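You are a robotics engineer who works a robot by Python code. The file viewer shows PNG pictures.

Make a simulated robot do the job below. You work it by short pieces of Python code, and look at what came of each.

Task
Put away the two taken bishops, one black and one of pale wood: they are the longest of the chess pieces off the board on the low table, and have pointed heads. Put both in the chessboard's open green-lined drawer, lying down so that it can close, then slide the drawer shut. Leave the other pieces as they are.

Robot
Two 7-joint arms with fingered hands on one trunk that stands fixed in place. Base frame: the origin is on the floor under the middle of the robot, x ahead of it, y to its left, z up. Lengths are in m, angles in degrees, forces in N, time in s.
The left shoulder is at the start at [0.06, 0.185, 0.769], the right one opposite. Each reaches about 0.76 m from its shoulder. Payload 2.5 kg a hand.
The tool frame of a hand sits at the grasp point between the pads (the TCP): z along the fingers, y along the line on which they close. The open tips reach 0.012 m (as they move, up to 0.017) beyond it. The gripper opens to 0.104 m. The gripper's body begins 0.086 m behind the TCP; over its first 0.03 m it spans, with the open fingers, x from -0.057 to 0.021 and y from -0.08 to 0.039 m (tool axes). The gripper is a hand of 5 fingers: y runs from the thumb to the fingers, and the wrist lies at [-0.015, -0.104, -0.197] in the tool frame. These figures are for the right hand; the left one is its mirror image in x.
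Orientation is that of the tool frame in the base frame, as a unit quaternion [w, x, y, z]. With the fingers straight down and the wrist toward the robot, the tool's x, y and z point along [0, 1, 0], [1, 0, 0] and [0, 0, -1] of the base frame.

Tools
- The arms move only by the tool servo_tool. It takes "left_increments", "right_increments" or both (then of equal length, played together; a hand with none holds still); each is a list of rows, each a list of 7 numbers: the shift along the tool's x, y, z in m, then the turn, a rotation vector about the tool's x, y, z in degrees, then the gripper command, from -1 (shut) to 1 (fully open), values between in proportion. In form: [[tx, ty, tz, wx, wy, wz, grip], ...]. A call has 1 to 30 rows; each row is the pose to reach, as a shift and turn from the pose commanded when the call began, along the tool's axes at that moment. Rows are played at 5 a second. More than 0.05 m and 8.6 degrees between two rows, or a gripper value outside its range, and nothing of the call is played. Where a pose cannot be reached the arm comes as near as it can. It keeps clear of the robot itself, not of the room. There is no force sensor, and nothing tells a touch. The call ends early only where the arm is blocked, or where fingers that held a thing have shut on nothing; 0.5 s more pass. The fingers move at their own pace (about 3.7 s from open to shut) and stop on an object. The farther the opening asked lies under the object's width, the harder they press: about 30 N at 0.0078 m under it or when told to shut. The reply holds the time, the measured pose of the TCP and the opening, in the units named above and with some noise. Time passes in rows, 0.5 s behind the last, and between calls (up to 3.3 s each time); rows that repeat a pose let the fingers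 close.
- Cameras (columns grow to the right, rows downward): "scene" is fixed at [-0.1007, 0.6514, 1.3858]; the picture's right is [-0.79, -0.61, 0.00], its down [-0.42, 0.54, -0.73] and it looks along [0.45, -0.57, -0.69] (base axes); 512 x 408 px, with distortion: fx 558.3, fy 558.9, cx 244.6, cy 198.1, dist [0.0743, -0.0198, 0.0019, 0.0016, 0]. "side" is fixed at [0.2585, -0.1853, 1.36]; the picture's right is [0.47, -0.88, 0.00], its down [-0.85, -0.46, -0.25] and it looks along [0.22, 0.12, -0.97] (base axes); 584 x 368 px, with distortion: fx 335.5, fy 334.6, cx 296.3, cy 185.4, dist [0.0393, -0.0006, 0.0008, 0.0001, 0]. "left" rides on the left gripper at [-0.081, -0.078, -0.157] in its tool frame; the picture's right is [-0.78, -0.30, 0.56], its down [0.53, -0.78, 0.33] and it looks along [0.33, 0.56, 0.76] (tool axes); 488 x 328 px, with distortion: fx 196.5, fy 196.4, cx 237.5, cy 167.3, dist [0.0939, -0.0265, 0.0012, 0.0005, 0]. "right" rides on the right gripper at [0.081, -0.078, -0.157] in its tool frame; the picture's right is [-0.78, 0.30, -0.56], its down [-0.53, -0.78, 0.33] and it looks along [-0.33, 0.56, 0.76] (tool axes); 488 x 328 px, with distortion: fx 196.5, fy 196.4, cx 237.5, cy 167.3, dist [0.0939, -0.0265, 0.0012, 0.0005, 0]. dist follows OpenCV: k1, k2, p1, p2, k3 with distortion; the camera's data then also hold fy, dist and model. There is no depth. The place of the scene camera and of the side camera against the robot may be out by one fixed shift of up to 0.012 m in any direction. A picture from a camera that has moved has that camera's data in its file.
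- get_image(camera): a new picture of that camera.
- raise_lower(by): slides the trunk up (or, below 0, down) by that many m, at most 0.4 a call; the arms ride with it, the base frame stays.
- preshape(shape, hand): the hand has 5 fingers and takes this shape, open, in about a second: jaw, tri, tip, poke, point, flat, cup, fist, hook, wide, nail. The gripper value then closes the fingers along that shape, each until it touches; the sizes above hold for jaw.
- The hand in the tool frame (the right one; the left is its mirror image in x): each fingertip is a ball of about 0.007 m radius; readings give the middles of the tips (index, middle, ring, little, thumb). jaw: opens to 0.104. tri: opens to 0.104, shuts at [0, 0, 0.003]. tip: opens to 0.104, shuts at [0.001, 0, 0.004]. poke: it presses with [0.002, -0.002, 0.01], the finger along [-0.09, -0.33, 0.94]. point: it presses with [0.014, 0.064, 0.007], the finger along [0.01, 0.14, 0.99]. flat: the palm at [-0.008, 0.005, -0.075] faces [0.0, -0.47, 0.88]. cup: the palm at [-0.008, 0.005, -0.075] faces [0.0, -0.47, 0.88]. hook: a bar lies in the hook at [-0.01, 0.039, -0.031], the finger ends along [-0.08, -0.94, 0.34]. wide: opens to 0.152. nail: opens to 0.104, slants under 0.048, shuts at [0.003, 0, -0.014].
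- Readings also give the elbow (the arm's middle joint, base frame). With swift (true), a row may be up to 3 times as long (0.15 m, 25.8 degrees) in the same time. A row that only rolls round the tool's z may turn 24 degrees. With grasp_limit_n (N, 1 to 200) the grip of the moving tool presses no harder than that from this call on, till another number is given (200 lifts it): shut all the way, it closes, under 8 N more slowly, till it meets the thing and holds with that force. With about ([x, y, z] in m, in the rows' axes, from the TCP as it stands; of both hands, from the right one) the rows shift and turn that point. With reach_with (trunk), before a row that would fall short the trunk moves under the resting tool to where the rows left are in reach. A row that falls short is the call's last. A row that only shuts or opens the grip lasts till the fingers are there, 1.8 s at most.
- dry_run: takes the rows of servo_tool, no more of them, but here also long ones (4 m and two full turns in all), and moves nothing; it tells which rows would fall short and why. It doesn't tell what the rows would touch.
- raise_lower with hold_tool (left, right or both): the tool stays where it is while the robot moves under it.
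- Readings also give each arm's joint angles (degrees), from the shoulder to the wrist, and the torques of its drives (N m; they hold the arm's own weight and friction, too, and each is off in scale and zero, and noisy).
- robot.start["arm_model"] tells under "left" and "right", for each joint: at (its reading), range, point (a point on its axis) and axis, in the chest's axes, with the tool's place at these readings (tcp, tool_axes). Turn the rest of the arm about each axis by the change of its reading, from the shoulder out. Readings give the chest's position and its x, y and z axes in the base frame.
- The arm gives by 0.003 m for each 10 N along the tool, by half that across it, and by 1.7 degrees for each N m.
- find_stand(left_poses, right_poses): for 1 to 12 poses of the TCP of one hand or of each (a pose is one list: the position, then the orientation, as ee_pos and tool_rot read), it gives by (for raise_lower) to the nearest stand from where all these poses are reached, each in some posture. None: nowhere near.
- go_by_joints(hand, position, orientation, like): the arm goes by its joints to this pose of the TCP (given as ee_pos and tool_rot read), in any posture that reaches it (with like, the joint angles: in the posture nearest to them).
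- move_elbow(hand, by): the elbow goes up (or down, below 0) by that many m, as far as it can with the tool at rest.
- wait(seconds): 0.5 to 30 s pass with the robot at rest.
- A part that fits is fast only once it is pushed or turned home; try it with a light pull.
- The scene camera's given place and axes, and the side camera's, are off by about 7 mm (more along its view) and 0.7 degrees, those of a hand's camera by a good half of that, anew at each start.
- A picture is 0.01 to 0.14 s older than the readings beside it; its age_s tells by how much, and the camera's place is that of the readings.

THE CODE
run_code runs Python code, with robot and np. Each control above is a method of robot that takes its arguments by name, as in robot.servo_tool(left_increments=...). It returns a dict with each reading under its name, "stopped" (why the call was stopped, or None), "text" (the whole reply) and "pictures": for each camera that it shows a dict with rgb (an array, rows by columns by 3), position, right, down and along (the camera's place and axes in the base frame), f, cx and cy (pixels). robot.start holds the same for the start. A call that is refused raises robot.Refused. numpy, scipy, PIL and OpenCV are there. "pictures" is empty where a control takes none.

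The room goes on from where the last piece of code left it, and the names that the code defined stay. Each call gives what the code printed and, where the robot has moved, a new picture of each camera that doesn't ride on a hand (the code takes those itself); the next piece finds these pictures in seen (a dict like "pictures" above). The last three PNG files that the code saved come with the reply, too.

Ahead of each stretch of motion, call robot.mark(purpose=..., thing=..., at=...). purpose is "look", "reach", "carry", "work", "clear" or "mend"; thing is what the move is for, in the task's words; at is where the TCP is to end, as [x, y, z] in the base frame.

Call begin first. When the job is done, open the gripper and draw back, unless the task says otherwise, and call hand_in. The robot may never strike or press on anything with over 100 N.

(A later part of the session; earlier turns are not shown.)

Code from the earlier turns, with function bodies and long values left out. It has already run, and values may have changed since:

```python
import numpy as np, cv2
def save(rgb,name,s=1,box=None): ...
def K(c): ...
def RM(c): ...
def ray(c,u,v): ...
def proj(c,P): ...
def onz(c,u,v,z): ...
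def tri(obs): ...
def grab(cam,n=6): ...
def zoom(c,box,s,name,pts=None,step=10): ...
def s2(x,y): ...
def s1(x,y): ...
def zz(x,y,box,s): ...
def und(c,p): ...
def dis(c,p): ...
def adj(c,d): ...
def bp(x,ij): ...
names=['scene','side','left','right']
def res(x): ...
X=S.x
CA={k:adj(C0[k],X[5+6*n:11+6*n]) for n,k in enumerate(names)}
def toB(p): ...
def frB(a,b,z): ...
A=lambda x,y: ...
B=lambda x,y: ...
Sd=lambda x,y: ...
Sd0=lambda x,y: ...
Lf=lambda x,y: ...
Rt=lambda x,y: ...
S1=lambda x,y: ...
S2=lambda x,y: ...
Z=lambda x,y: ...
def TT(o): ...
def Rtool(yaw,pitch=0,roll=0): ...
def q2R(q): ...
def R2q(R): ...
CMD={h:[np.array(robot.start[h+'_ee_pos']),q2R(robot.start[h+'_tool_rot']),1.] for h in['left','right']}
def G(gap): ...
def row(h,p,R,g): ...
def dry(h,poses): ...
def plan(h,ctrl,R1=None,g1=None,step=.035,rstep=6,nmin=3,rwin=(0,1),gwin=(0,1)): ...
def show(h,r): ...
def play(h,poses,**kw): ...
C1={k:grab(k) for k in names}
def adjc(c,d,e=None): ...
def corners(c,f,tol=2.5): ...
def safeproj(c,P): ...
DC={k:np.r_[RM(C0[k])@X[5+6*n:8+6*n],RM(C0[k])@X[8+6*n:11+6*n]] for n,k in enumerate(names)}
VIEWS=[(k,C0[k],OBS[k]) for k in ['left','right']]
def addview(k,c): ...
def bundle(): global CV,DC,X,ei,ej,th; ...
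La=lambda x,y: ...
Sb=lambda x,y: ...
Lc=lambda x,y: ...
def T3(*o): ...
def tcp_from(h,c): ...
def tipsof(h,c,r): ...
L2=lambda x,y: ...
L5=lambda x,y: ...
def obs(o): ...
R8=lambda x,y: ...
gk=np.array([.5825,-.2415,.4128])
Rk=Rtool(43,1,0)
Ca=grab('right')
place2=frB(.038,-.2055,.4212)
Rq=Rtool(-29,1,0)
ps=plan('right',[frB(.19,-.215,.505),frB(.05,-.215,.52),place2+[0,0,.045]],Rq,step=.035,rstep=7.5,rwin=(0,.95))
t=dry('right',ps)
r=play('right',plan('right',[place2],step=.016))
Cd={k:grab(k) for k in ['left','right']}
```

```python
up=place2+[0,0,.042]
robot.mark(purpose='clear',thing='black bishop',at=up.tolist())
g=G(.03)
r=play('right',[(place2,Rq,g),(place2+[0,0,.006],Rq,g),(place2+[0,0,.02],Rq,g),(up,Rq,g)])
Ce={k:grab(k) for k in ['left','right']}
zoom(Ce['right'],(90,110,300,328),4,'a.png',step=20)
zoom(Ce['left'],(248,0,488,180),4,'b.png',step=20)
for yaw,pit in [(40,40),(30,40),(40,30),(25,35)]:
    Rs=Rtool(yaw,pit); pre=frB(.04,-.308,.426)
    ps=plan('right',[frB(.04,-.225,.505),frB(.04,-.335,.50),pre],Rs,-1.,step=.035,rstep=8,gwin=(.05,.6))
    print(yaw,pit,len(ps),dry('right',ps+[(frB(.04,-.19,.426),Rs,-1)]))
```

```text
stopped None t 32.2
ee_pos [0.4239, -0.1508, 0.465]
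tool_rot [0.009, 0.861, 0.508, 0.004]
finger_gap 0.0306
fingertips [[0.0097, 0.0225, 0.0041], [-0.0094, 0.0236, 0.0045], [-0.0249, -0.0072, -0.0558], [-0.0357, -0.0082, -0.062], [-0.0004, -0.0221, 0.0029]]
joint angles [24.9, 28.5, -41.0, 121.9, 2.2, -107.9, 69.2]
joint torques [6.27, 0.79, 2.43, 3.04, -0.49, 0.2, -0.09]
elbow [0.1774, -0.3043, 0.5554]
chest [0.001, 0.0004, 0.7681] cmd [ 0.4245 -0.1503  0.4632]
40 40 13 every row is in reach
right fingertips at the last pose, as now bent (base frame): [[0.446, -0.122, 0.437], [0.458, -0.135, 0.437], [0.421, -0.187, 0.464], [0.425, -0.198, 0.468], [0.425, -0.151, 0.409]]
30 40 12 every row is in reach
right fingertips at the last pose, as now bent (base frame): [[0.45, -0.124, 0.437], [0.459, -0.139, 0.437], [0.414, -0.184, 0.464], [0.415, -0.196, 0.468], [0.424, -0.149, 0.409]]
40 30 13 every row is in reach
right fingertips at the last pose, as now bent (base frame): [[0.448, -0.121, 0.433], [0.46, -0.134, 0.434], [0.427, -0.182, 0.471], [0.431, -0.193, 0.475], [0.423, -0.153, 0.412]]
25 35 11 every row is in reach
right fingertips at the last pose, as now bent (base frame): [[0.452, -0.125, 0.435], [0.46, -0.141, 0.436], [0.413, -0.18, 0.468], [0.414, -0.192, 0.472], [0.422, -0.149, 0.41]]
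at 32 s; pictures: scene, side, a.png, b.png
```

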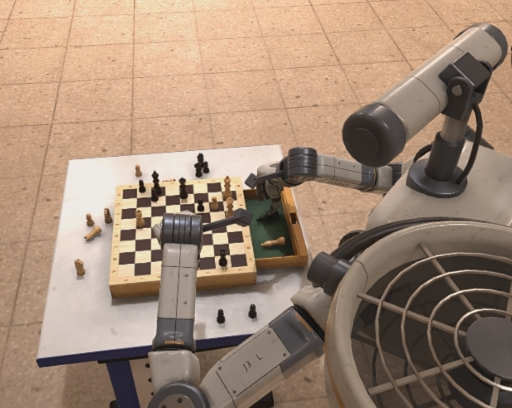

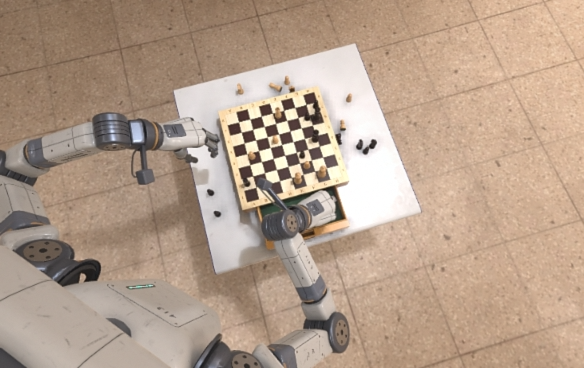

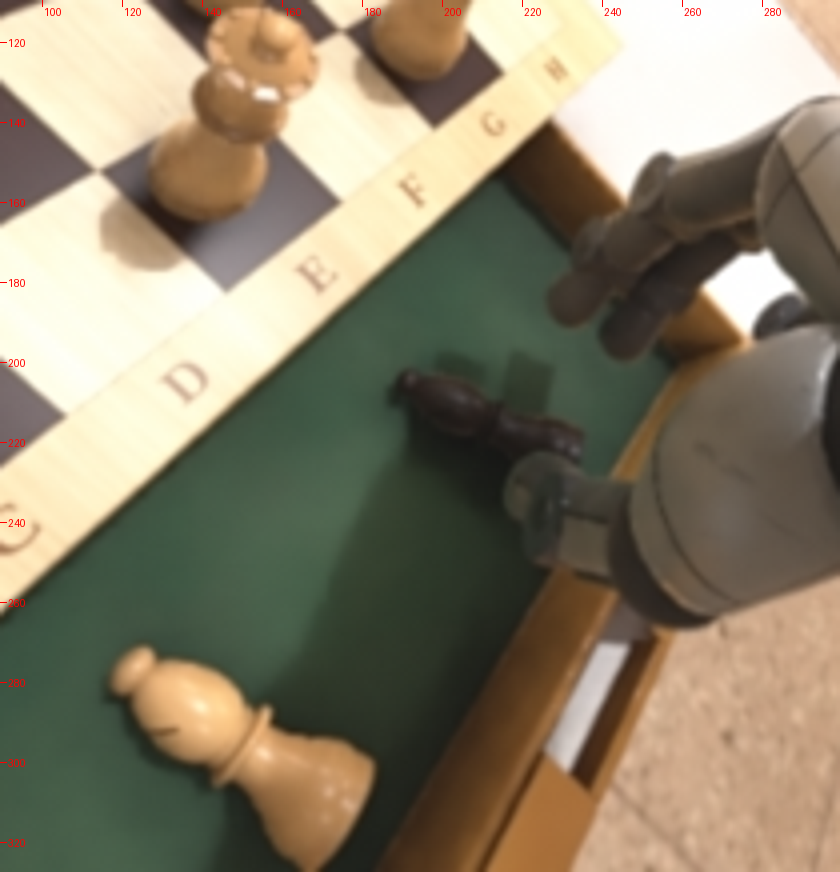

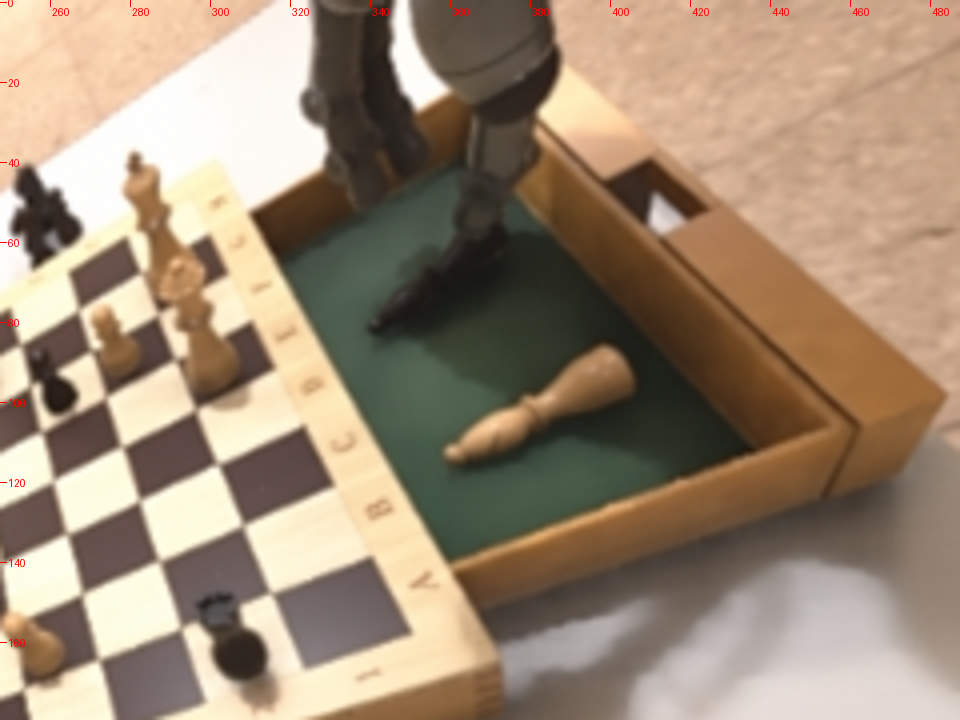

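```python
Rs=Rtool(36,38); pre=frB(.04,-.308,.427)
ps=plan('right',[frB(.04,-.225,.505),frB(.04,-.335,.505),pre],Rs,-1.,step=.035,rstep=7.5,gwin=(.05,.6))
for q in ps: print(toB(q[0]).round(3))
robot.mark(purpose='reach',thing='drawer',at=pre.tolist())
r=play('right',ps)
Cf={k:grab(k) for k in names}; rf=r
zoom(Cf['right'],(0,0,488,328),2,'a.png',step=20)
zoom(Cf['scene'],(220,150,380,290),6,'b.png',step=20)
print(toB(r['right_ee_pos']))
```

```text
[ 0.038 -0.209  0.469]
[ 0.039 -0.215  0.476]
[ 0.039 -0.225  0.483]
[ 0.039 -0.238  0.488]
[ 0.04  -0.253  0.491]
[ 0.04  -0.269  0.491]
[ 0.04  -0.285  0.487]
[ 0.04  -0.299  0.48 ]
[ 0.04  -0.308  0.468]
[ 0.04  -0.312  0.455]
[ 0.04  -0.312  0.443]
[ 0.04  -0.31   0.433]
[ 0.04  -0.308  0.427]
stopped None t 35.2
ee_pos [0.3536, -0.2242, 0.4265]
tool_rot [0.149, 0.43, 0.843, 0.288]
finger_gap 0.0
fingertips [[0.0091, 0.0026, 0.0038], [-0.0096, 0.0031, 0.0038], [-0.0245, -0.0059, -0.0603], [-0.0357, -0.0079, -0.0666], [-0.0001, -0.0068, 0.0022]]
joint angles [-3.3, 84.0, -55.7, 111.2, -117.2, -34.4, 172.2]
joint torques [2.0, 6.24, 2.88, 1.62, 0.06, -1.0, -0.04]
elbow [0.0687, -0.4533, 0.7228]
chest [0.001, 0.0004, 0.7683] cmd [ 0.3526 -0.2234  0.427 ]
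[ 0.04124918 -0.30783504  0.4265    ]
at 35 s; pictures: scene, side, a.png, b.png
```

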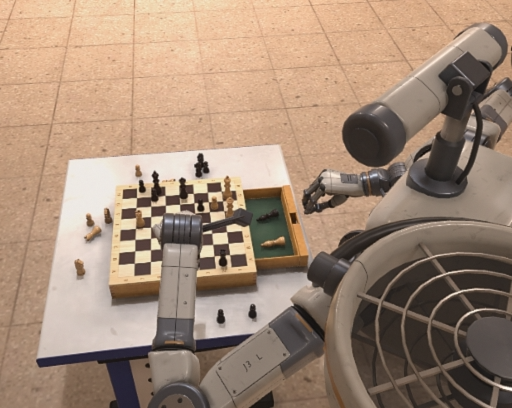

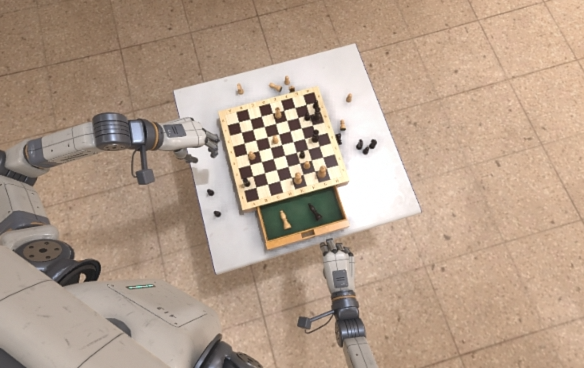

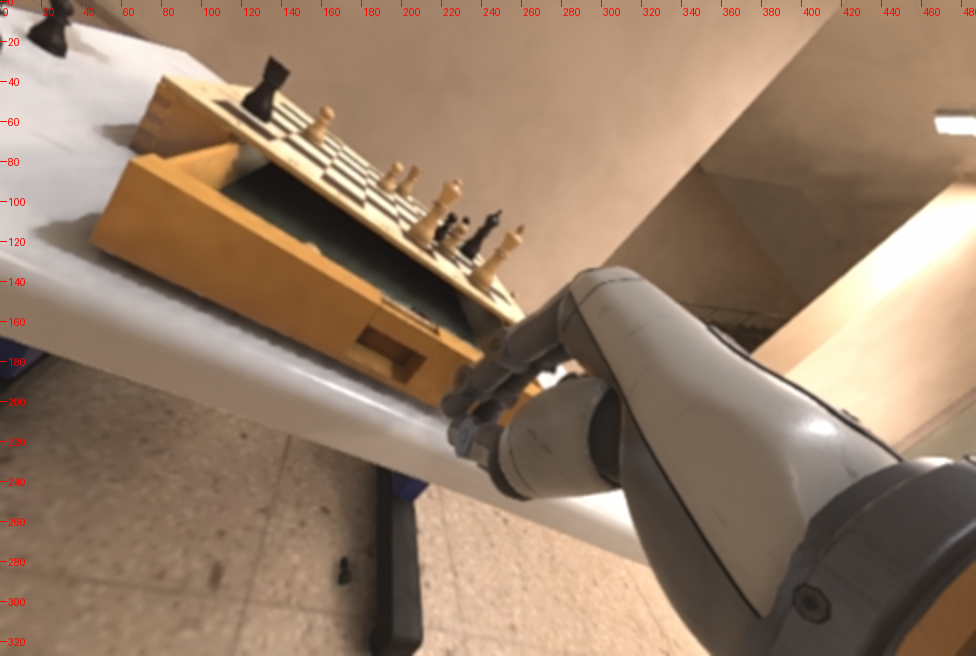

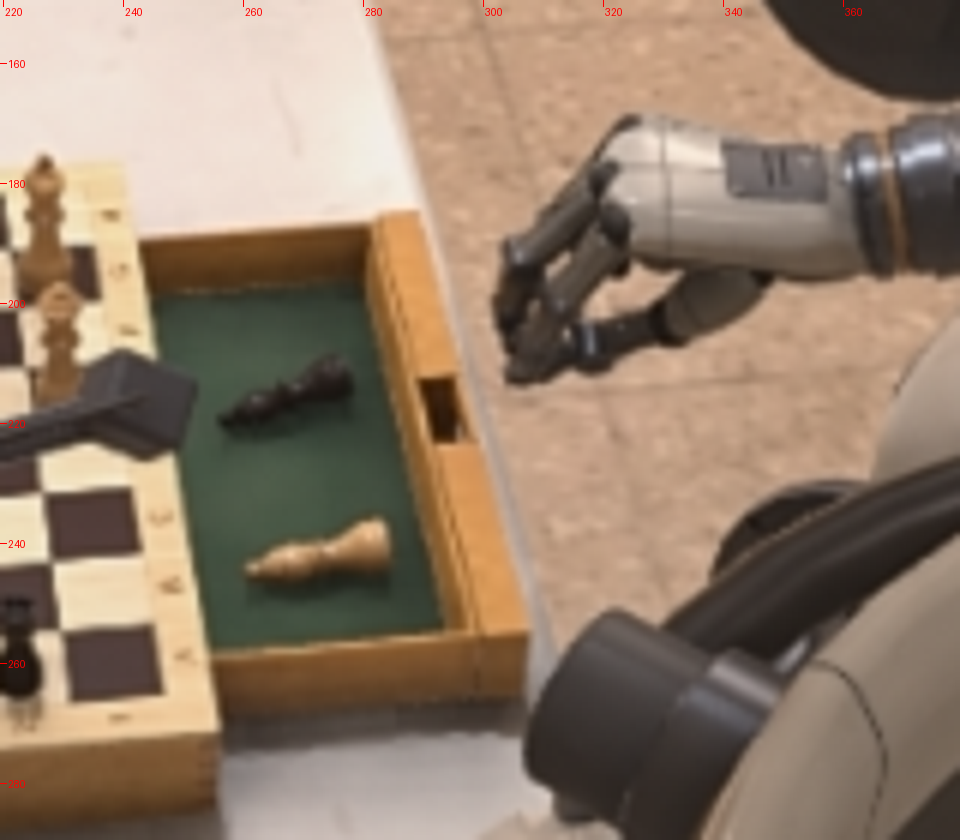

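```python
zoom(np.hstack([C1['side']['rgb'][60:260,180:400],Cf['side']['rgb'][60:260,180:400]]),(0,0,440,200),3,'c.png',step=1000)
p1=frB(.04,-.198,.427)
ps=plan('right',[p1],step=.011)
t=dry('right',ps+[(frB(.04,-.166,.427),Rs,-1)]);print(t)
if t.startswith('every row'):
    robot.mark(purpose='work',thing='drawer',at=frB(.04,-.172,.427).tolist())
    r=play('right',ps)
    Cg={k:grab(k) for k in names}; rg=r
    zoom(Cg['left'],(248,0,488,200),4,'a.png',step=20)
    zoom(Cg['scene'],(200,150,340,300),6,'b.png',step=20)
    print(toB(r['right_ee_pos']))
```

```text
every row is in reach
right fingertips at the last pose, as now bent (base frame): [[0.452, -0.115, 0.425], [0.464, -0.129, 0.425], [0.435, -0.17, 0.471], [0.438, -0.181, 0.475], [0.451, -0.127, 0.421]]
stopped None t 38.5
ee_pos [0.4307, -0.1468, 0.4278]
tool_rot [0.148, 0.43, 0.843, 0.287]
finger_gap 0.0
fingertips [[0.0091, 0.0026, 0.0038], [-0.0098, 0.0016, 0.0036], [-0.025, -0.0066, -0.0609], [-0.0357, -0.0079, -0.0666], [-0.0001, -0.0068, 0.0022]]
joint angles [4.9, 62.2, -44.8, 108.5, -103.7, -8.3, 152.8]
joint torques [4.49, 4.25, 3.24, 2.58, -0.02, -0.94, -0.03]
elbow [0.0868, -0.4194, 0.6337]
chest [0.001, 0.0004, 0.7683] cmd [ 0.4312 -0.1465  0.427 ]
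[ 0.03985172 -0.19859578  0.4278    ]
at 38 s; pictures: scene, side, c.png, a.png, b.png
```

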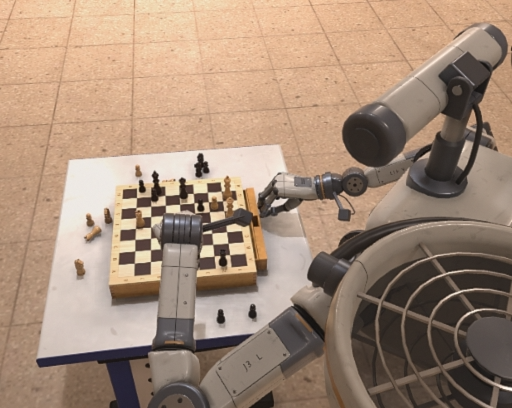

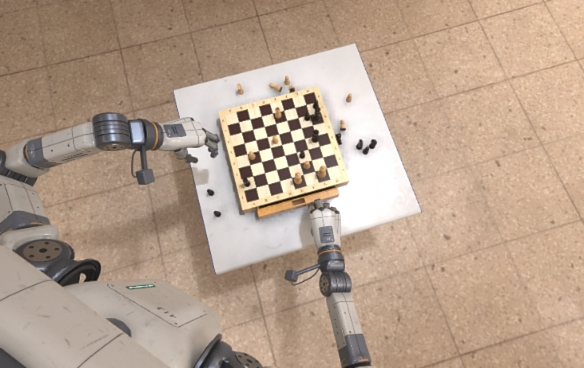

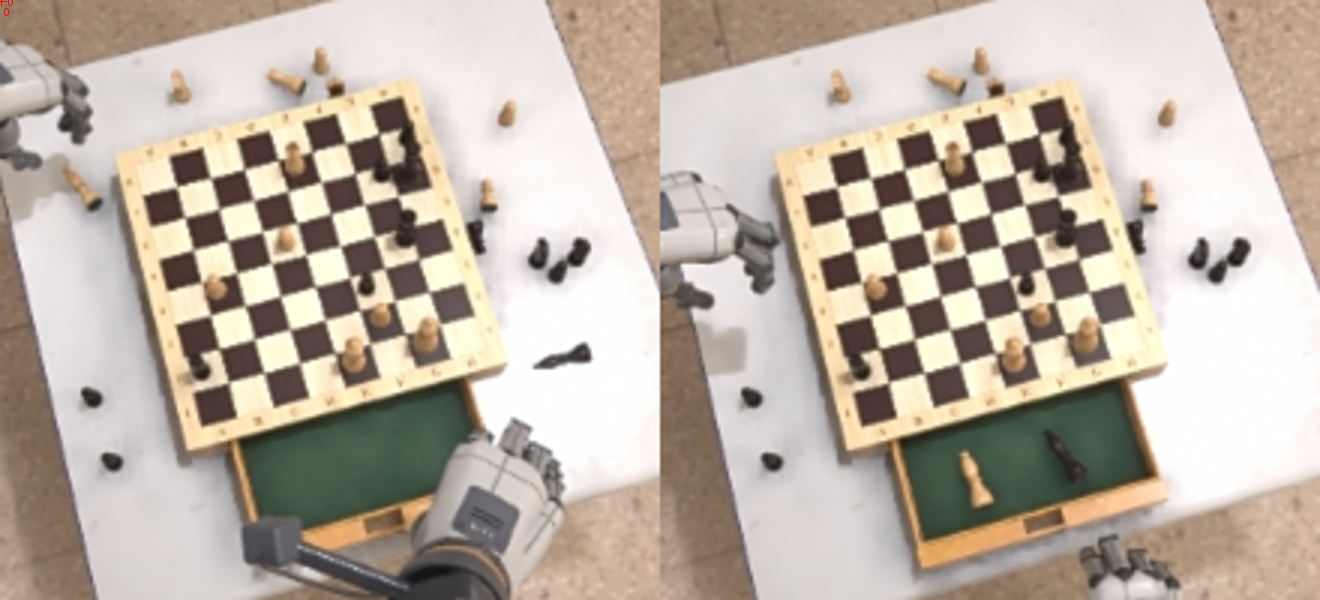

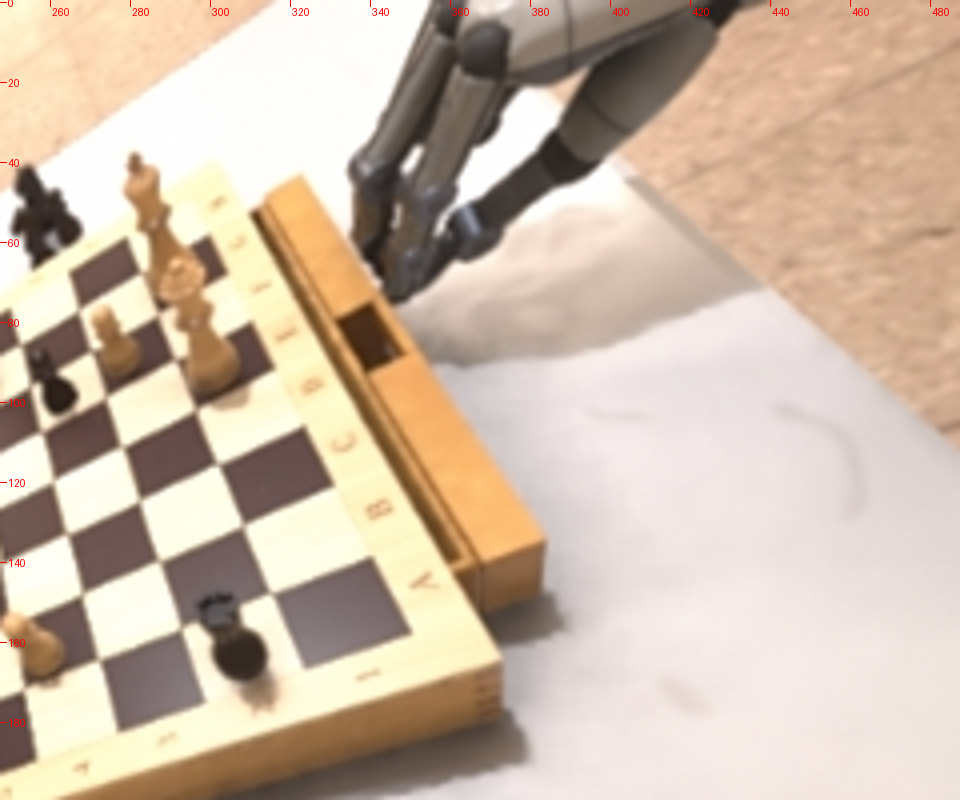

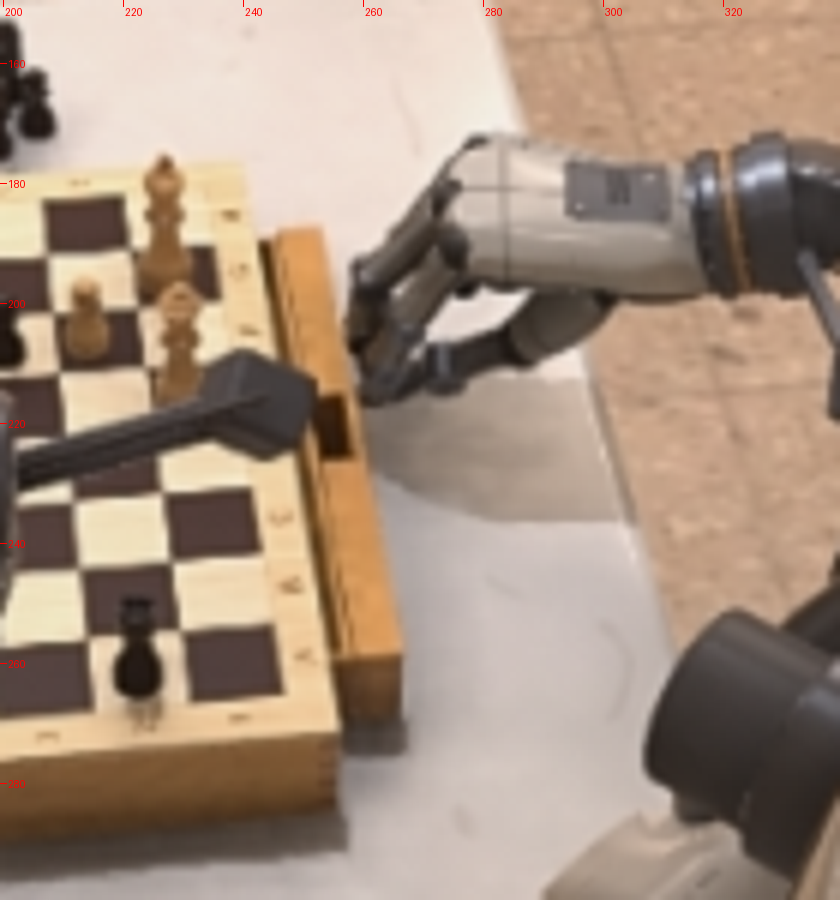

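```python
clg=adjc(Cg['left'],DC['left'],X[-6:])
for n,a,b in [('front l top',(546,538),(401,654)),('front r top',(303,175),(323,228)),('block inner l top',(482,563),(343,659)),('board nl top',(501,657),(339,731)),('board nr',(218,160),(243,163))]:
    p_,r_=tri([(clg,*zz(*a,(248,0),4)),(CA['scene'],*zz(*b,(200,150),6))]);print(n,toB(p_).round(4),r_)
zoom(Cg['right'],(0,0,300,240),4,'a.png',step=20)
zoom(Cf['right'],(30,20,170,140),8,'b.png',step=20)
```

```text
front l top [-0.115  -0.1819  0.4389] [0.0003, 0.0003]
front r top [ 0.1216 -0.1839  0.4339] [0.0003, 0.0003]
block inner l top [-0.1204 -0.1608  0.4462] [0.0016, 0.0016]
board nl top [-0.1515 -0.154   0.4432] [0.0001, 0.0001]
board nr [ 0.1551 -0.1544  0.4434] [0.0, 0.0]
at 38 s; pictures: a.png, b.png
```

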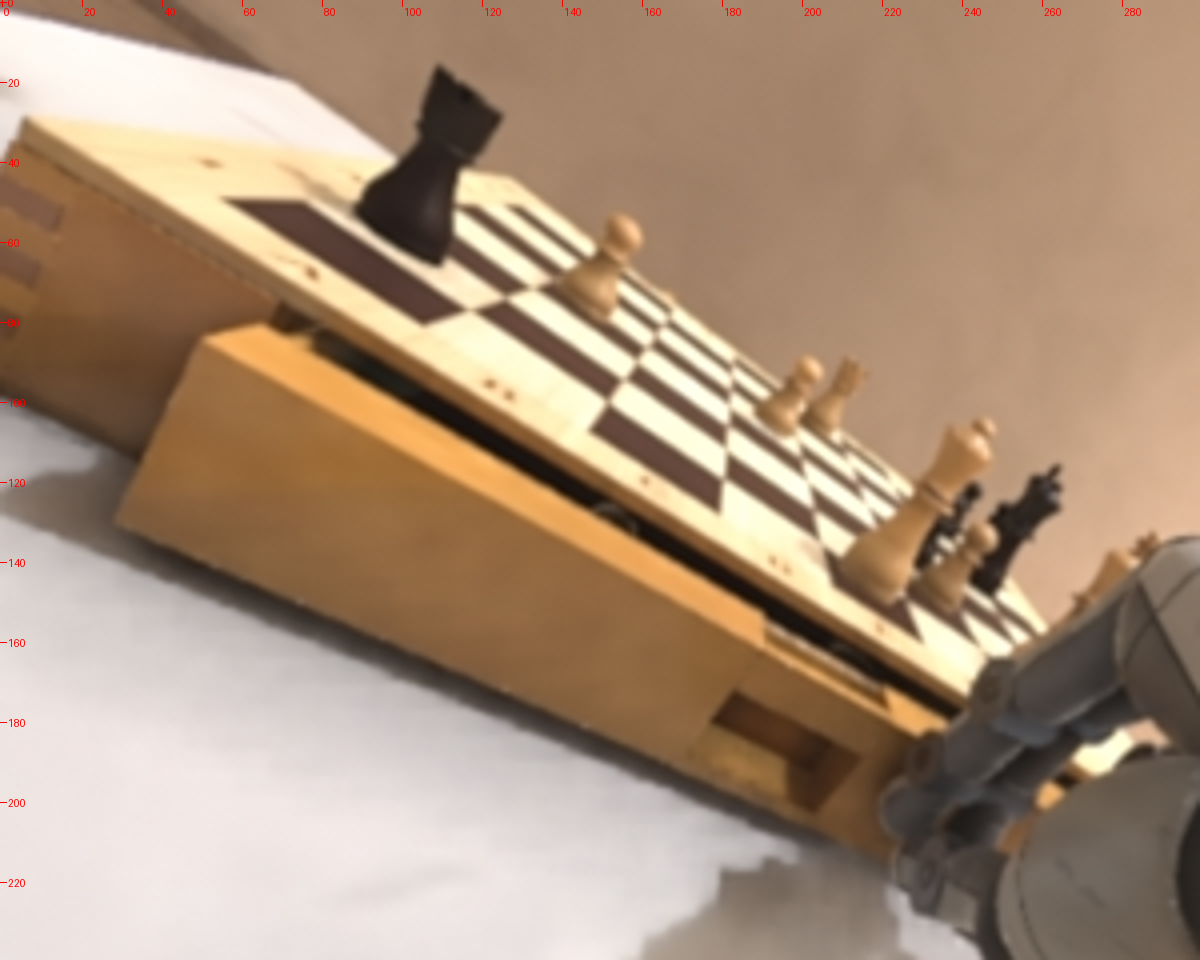

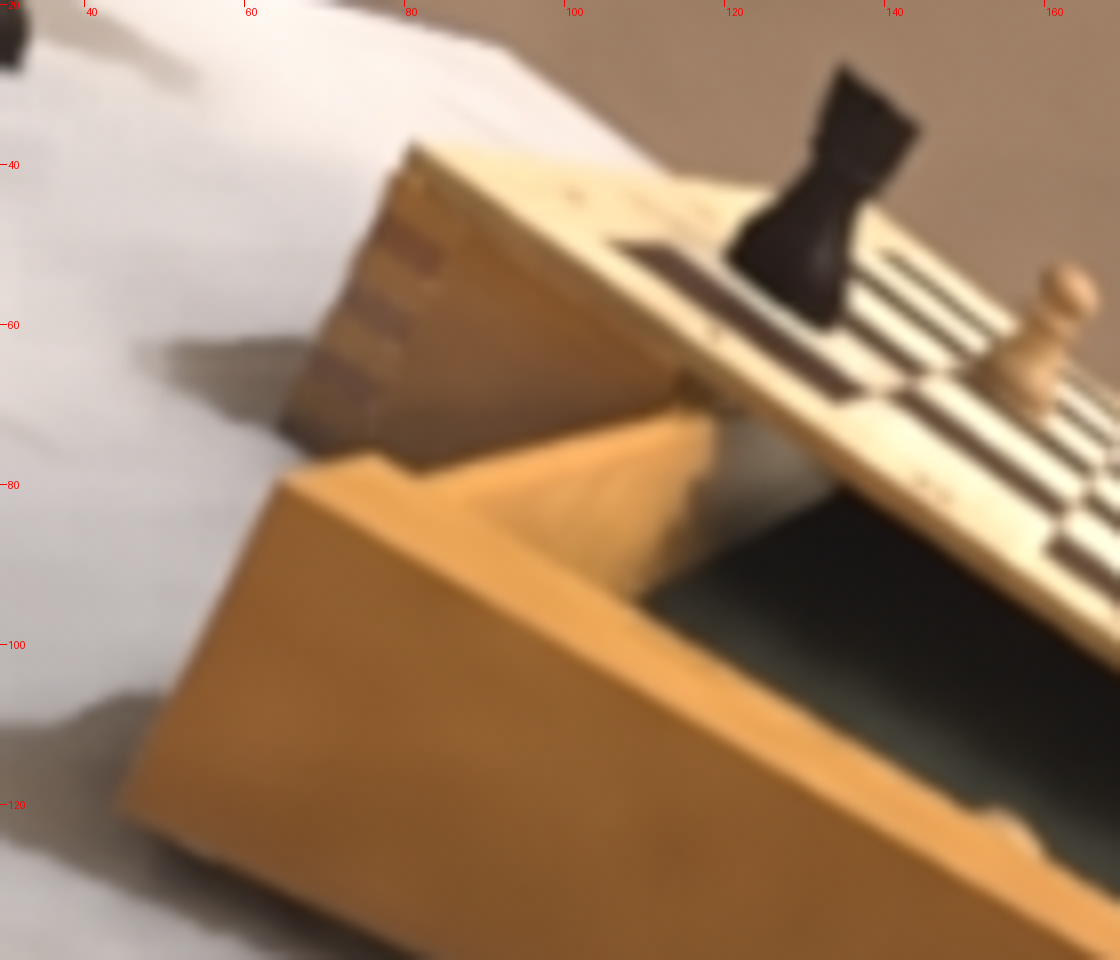

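```python
r=play('right',plan('right',[frB(.04,-.184,.427)],step=.008))
Ch={k:grab(k) for k in names}
def bshift(C):
    out={}
    for k,o in [('left',VIEWS[-1][2]),('side',VIEWS[3][2])]:
        g_=C[k]['rgb'].mean(2).astype(np.float32); P_=np.array([b for a,b in o],np.float32).reshape(-1,1,2)
        Q=cv2.cornerSubPix(g_,P_.copy(),(3,3),(-1,-1),(3,50,.001)); out[k]=np.median((Q-P_)[:,0],0).round(2)
    return out
print(bshift(Cg),bshift(Ch),toB(r['right_ee_pos']))
zoom(Ch['left'],(248,0,488,200),4,'a.png',step=20)
zoom(Ch['right'],(0,0,300,240),4,'b.png',step=20)
```

```text
stopped None t 39.3
ee_pos [0.4417, -0.1373, 0.4268]
tool_rot [0.148, 0.43, 0.843, 0.287]
finger_gap 0.0
fingertips [[0.0091, 0.0026, 0.0038], [-0.0098, 0.0016, 0.0036], [-0.025, -0.0066, -0.0609], [-0.0357, -0.0079, -0.0666], [-0.0001, -0.0068, 0.0022]]
joint angles [4.6, 58.0, -41.8, 107.0, -101.5, -4.5, 148.5]
joint torques [3.76, 4.33, 3.6, 3.21, 0.11, -0.92, -0.1]
elbow [0.0878, -0.4089, 0.6172]
chest [0.001, 0.0004, 0.7683] cmd [ 0.4412 -0.1367  0.427 ]
{'left': array([-0.03,  0.01], dtype=float32), 'side': array([ 0., -0.], dtype=float32)} {'left': array([-0.04, -0.03], dtype=float32), 'side': array([-0., -0.], dtype=float32)} [ 0.04075504 -0.18408943  0.4268    ]
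at 39 s; pictures: scene, side, a.png, b.png
```

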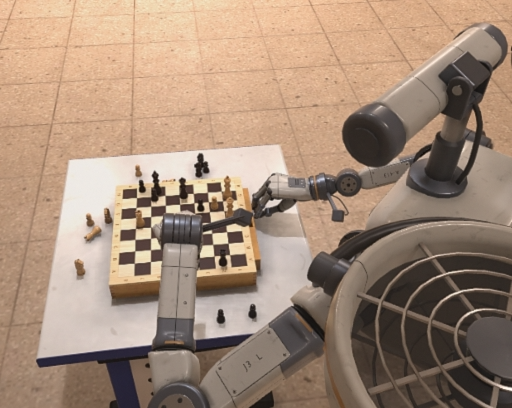

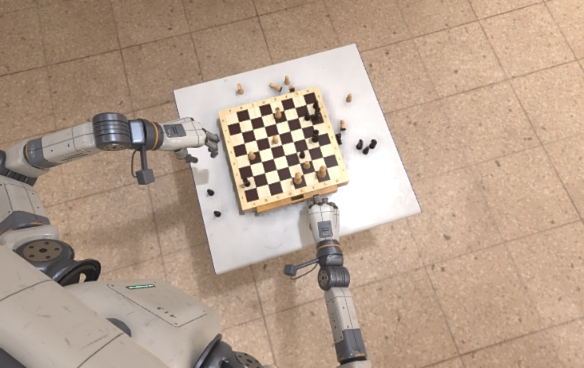

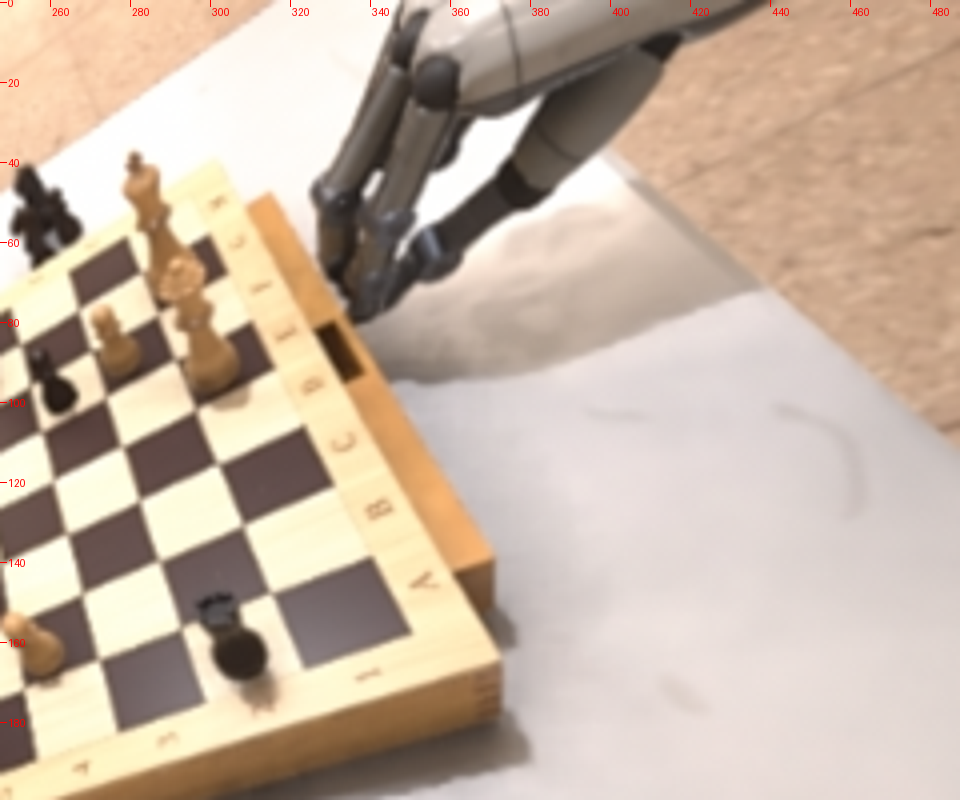

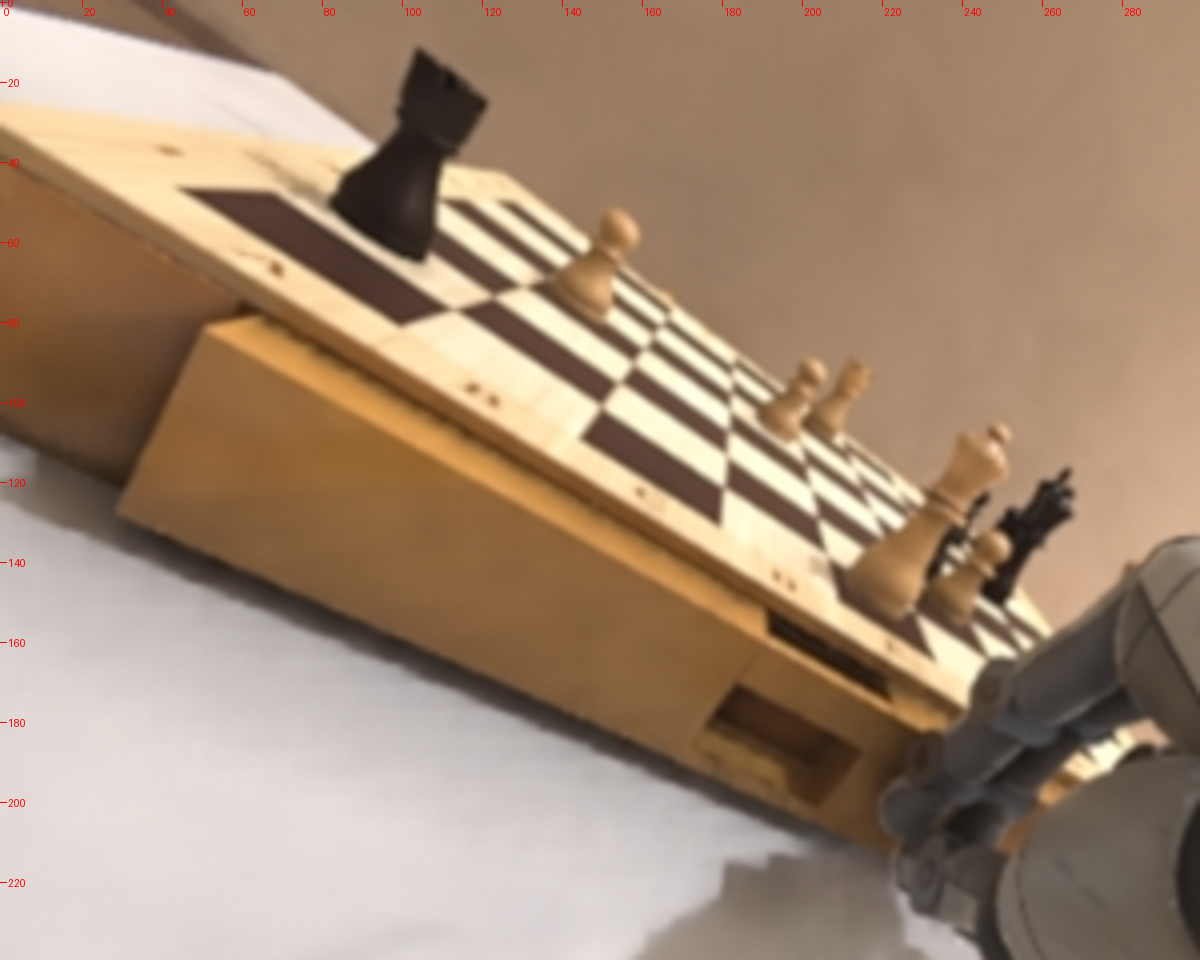

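```python
Rs2=Rtool(37,46); p2=frB(.04,-.1675,.426)
ps=plan('right',[p2],Rs2,step=.006)
t=dry('right',ps);print(t)
if t.startswith('every row'):
    robot.mark(purpose='work',thing='drawer',at=p2.tolist())
    r=play('right',ps)
    Ci={k:grab(k) for k in names}
    print(bshift(Ci),toB(r['right_ee_pos']))
    zoom(Ci['left'],(248,0,488,200),4,'a.png',step=20)
    zoom(Ci['right'],(0,0,300,260),4,'b.png',step=20)
```

```text
every row is in reach
right fingertips at the last pose, as now bent (base frame): [[0.451, -0.116, 0.424], [0.462, -0.13, 0.424], [0.429, -0.175, 0.463], [0.432, -0.186, 0.467], [0.451, -0.128, 0.419]]
stopped None t 40.4
ee_pos [0.4528, -0.1268, 0.4243]
tool_rot [0.173, 0.41, 0.824, 0.35]
finger_gap 0.0
fingertips [[0.0091, 0.0026, 0.0038], [-0.0098, 0.0016, 0.0036], [-0.025, -0.0066, -0.0609], [-0.0357, -0.0079, -0.0666], [-0.0001, -0.0068, 0.0022]]
joint angles [17.3, 58.2, -60.7, 99.2, -118.4, -21.9, 168.2]
joint torques [5.06, 3.21, 3.38, 2.68, -0.09, -1.12, -0.02]
elbow [0.1155, -0.4071, 0.624]
chest [0.001, 0.0004, 0.7683] cmd [ 0.453  -0.1252  0.426 ]
{'left': array([-0.02,  0.02], dtype=float32), 'side': array([0., 0.], dtype=float32)} [ 0.04101356 -0.16881222  0.4243    ]
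at 40 s; pictures: scene, side, a.png, b.png
```

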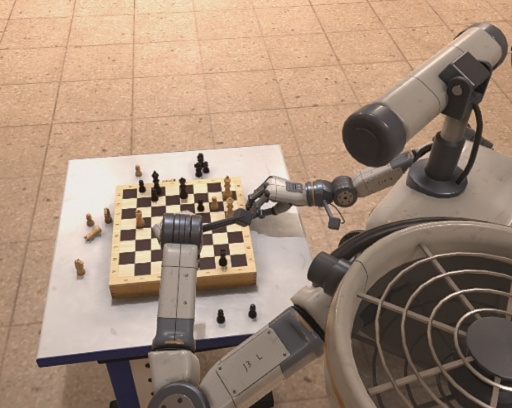

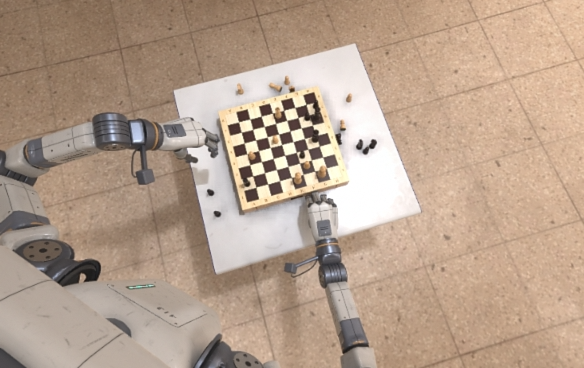

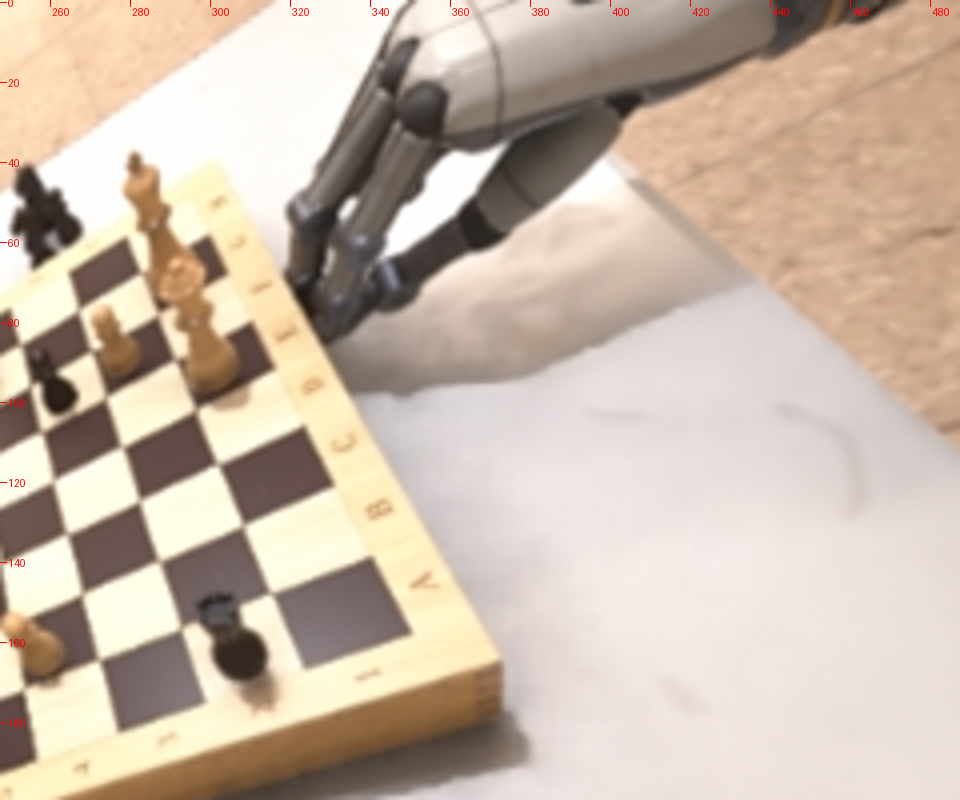

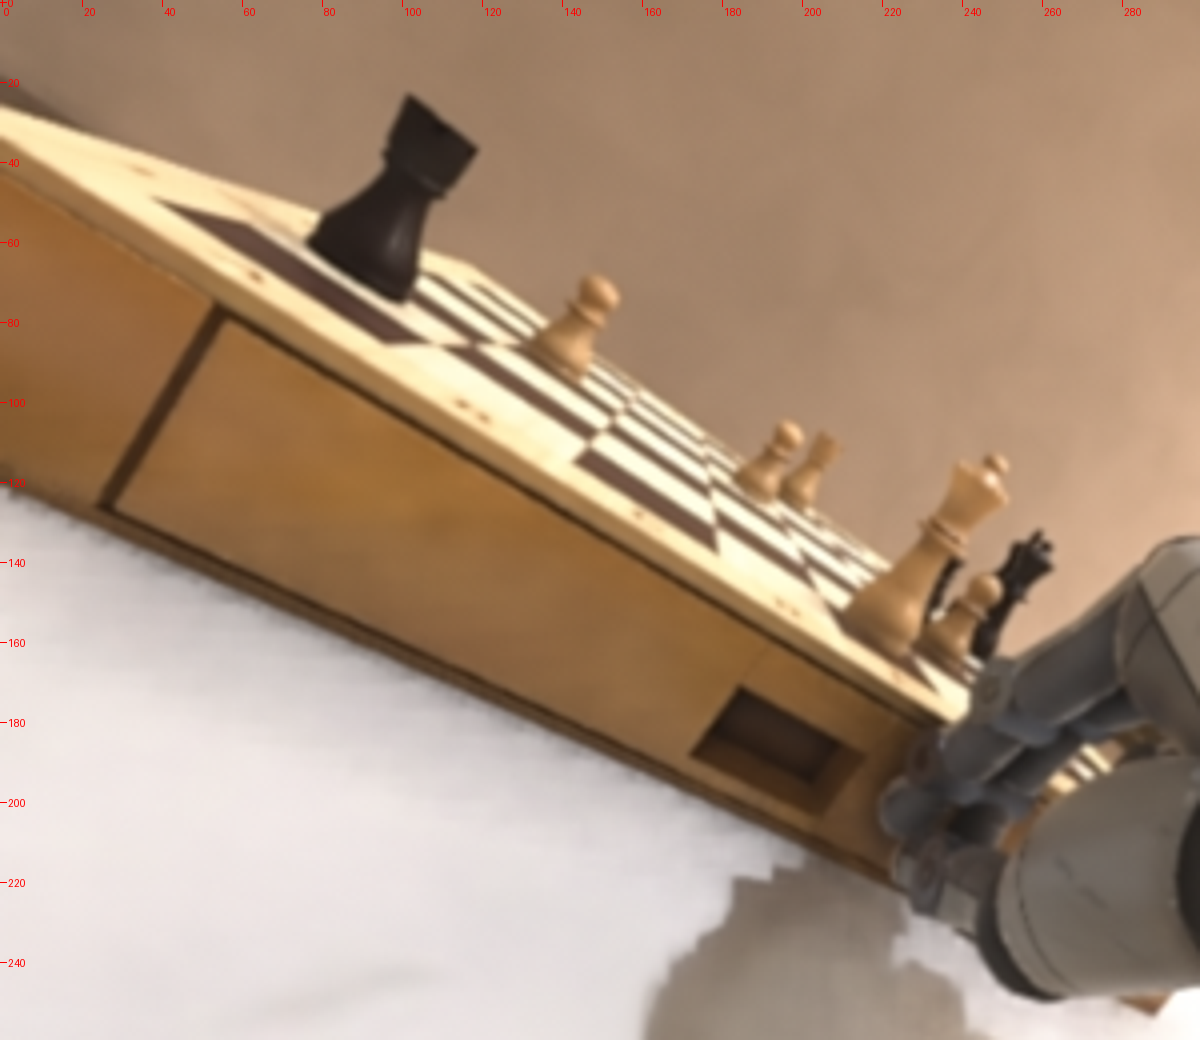

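```python
end=frB(.07,-.27,.54)
ps=plan('right',[frB(.04,-.24,.435),end],Rtool(25,25),1.,step=.03,gwin=(.35,1))
t=dry('right',ps);print(t)
if t.startswith('every row'):
    robot.mark(purpose='clear',thing='drawer',at=end.tolist())
    g0=CMD['left'][2]
    r=play('right',ps,left_increments=[[0,0,0,0,0,0,float(g0+(1-g0)*(k+1)/len(ps))] for k in range(len(ps))])
    Cj={k:grab(k) for k in names}
    print(bshift(Cj),r['left_finger_gap'])
    zoom(Cj['right'],(0,0,488,328),2,'a.png',step=20)
    zoom(np.hstack([C1['side']['rgb'][60:260,180:400],Cj['side']['rgb'][60:260,180:400]]),(0,0,440,200),3,'c.png',step=1000)
```

```text
every row is in reach
right fingertips at the last pose, as now bent (base frame): [[0.4, -0.209, 0.537], [0.408, -0.225, 0.537], [0.382, -0.255, 0.592], [0.385, -0.266, 0.598], [0.396, -0.221, 0.535]]
stopped None t 42.5
ee_pos [0.4016, -0.2175, 0.538]
tool_rot [0.115, 0.525, 0.823, 0.182]
finger_gap 0.102
fingertips [[0.0091, 0.0578, 0.0026], [-0.0086, 0.0579, 0.0039], [-0.0253, -0.0064, -0.0548], [-0.0366, -0.0092, -0.0618], [-0.0002, -0.0579, 0.0026]]
joint angles [10.3, 98.3, -40.9, 134.5, -9.5, -17.5, 92.4]
joint torques [3.66, 5.39, 3.41, 0.56, -0.28, -0.03, -0.03]
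elbow [0.0712, -0.4551, 0.7971]
chest [-0.0008, 0.0001, 0.7689] cmd [ 0.4008 -0.2183  0.54  ]
{'left': array([-0.07,  0.03], dtype=float32), 'side': array([-0., -0.], dtype=float32)} 0.0992
at 42 s; pictures: scene, side, a.png, c.png
```

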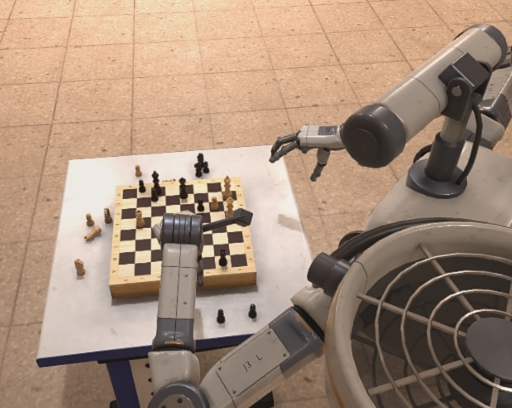

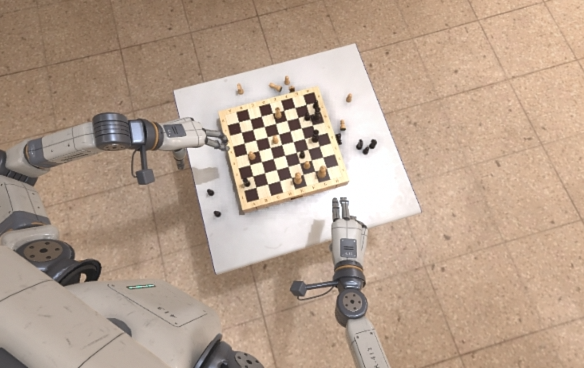

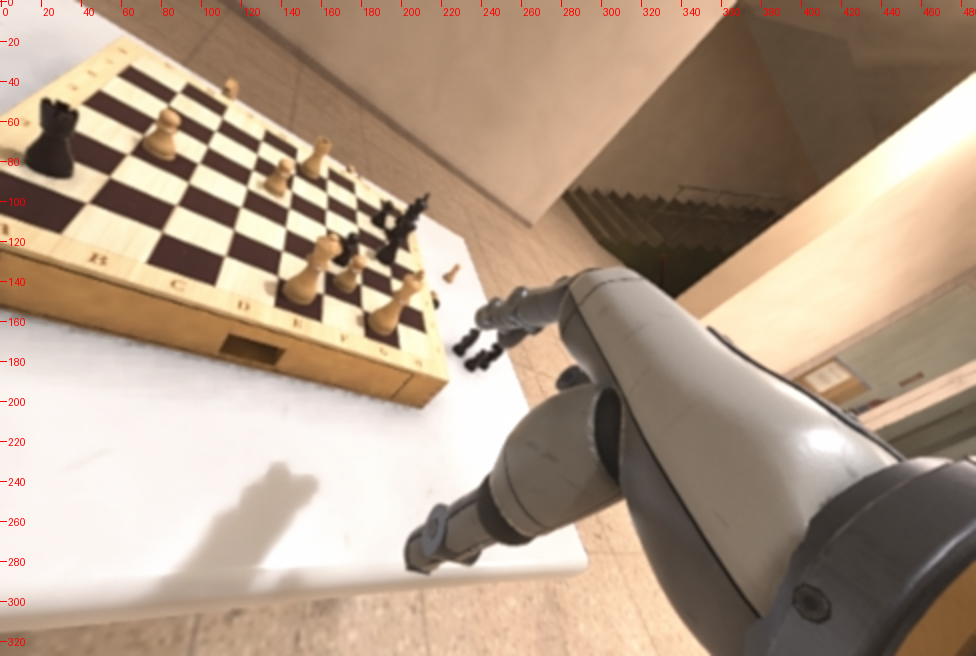

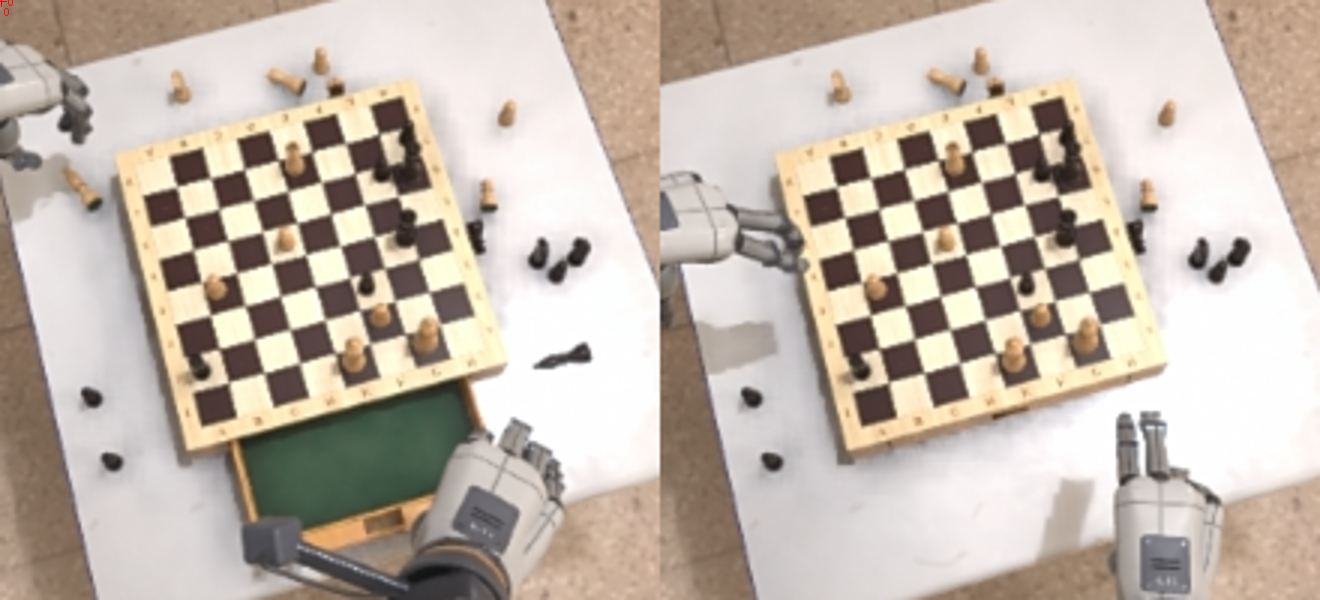

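Request:
hand_in()

```text
Handed in.
```

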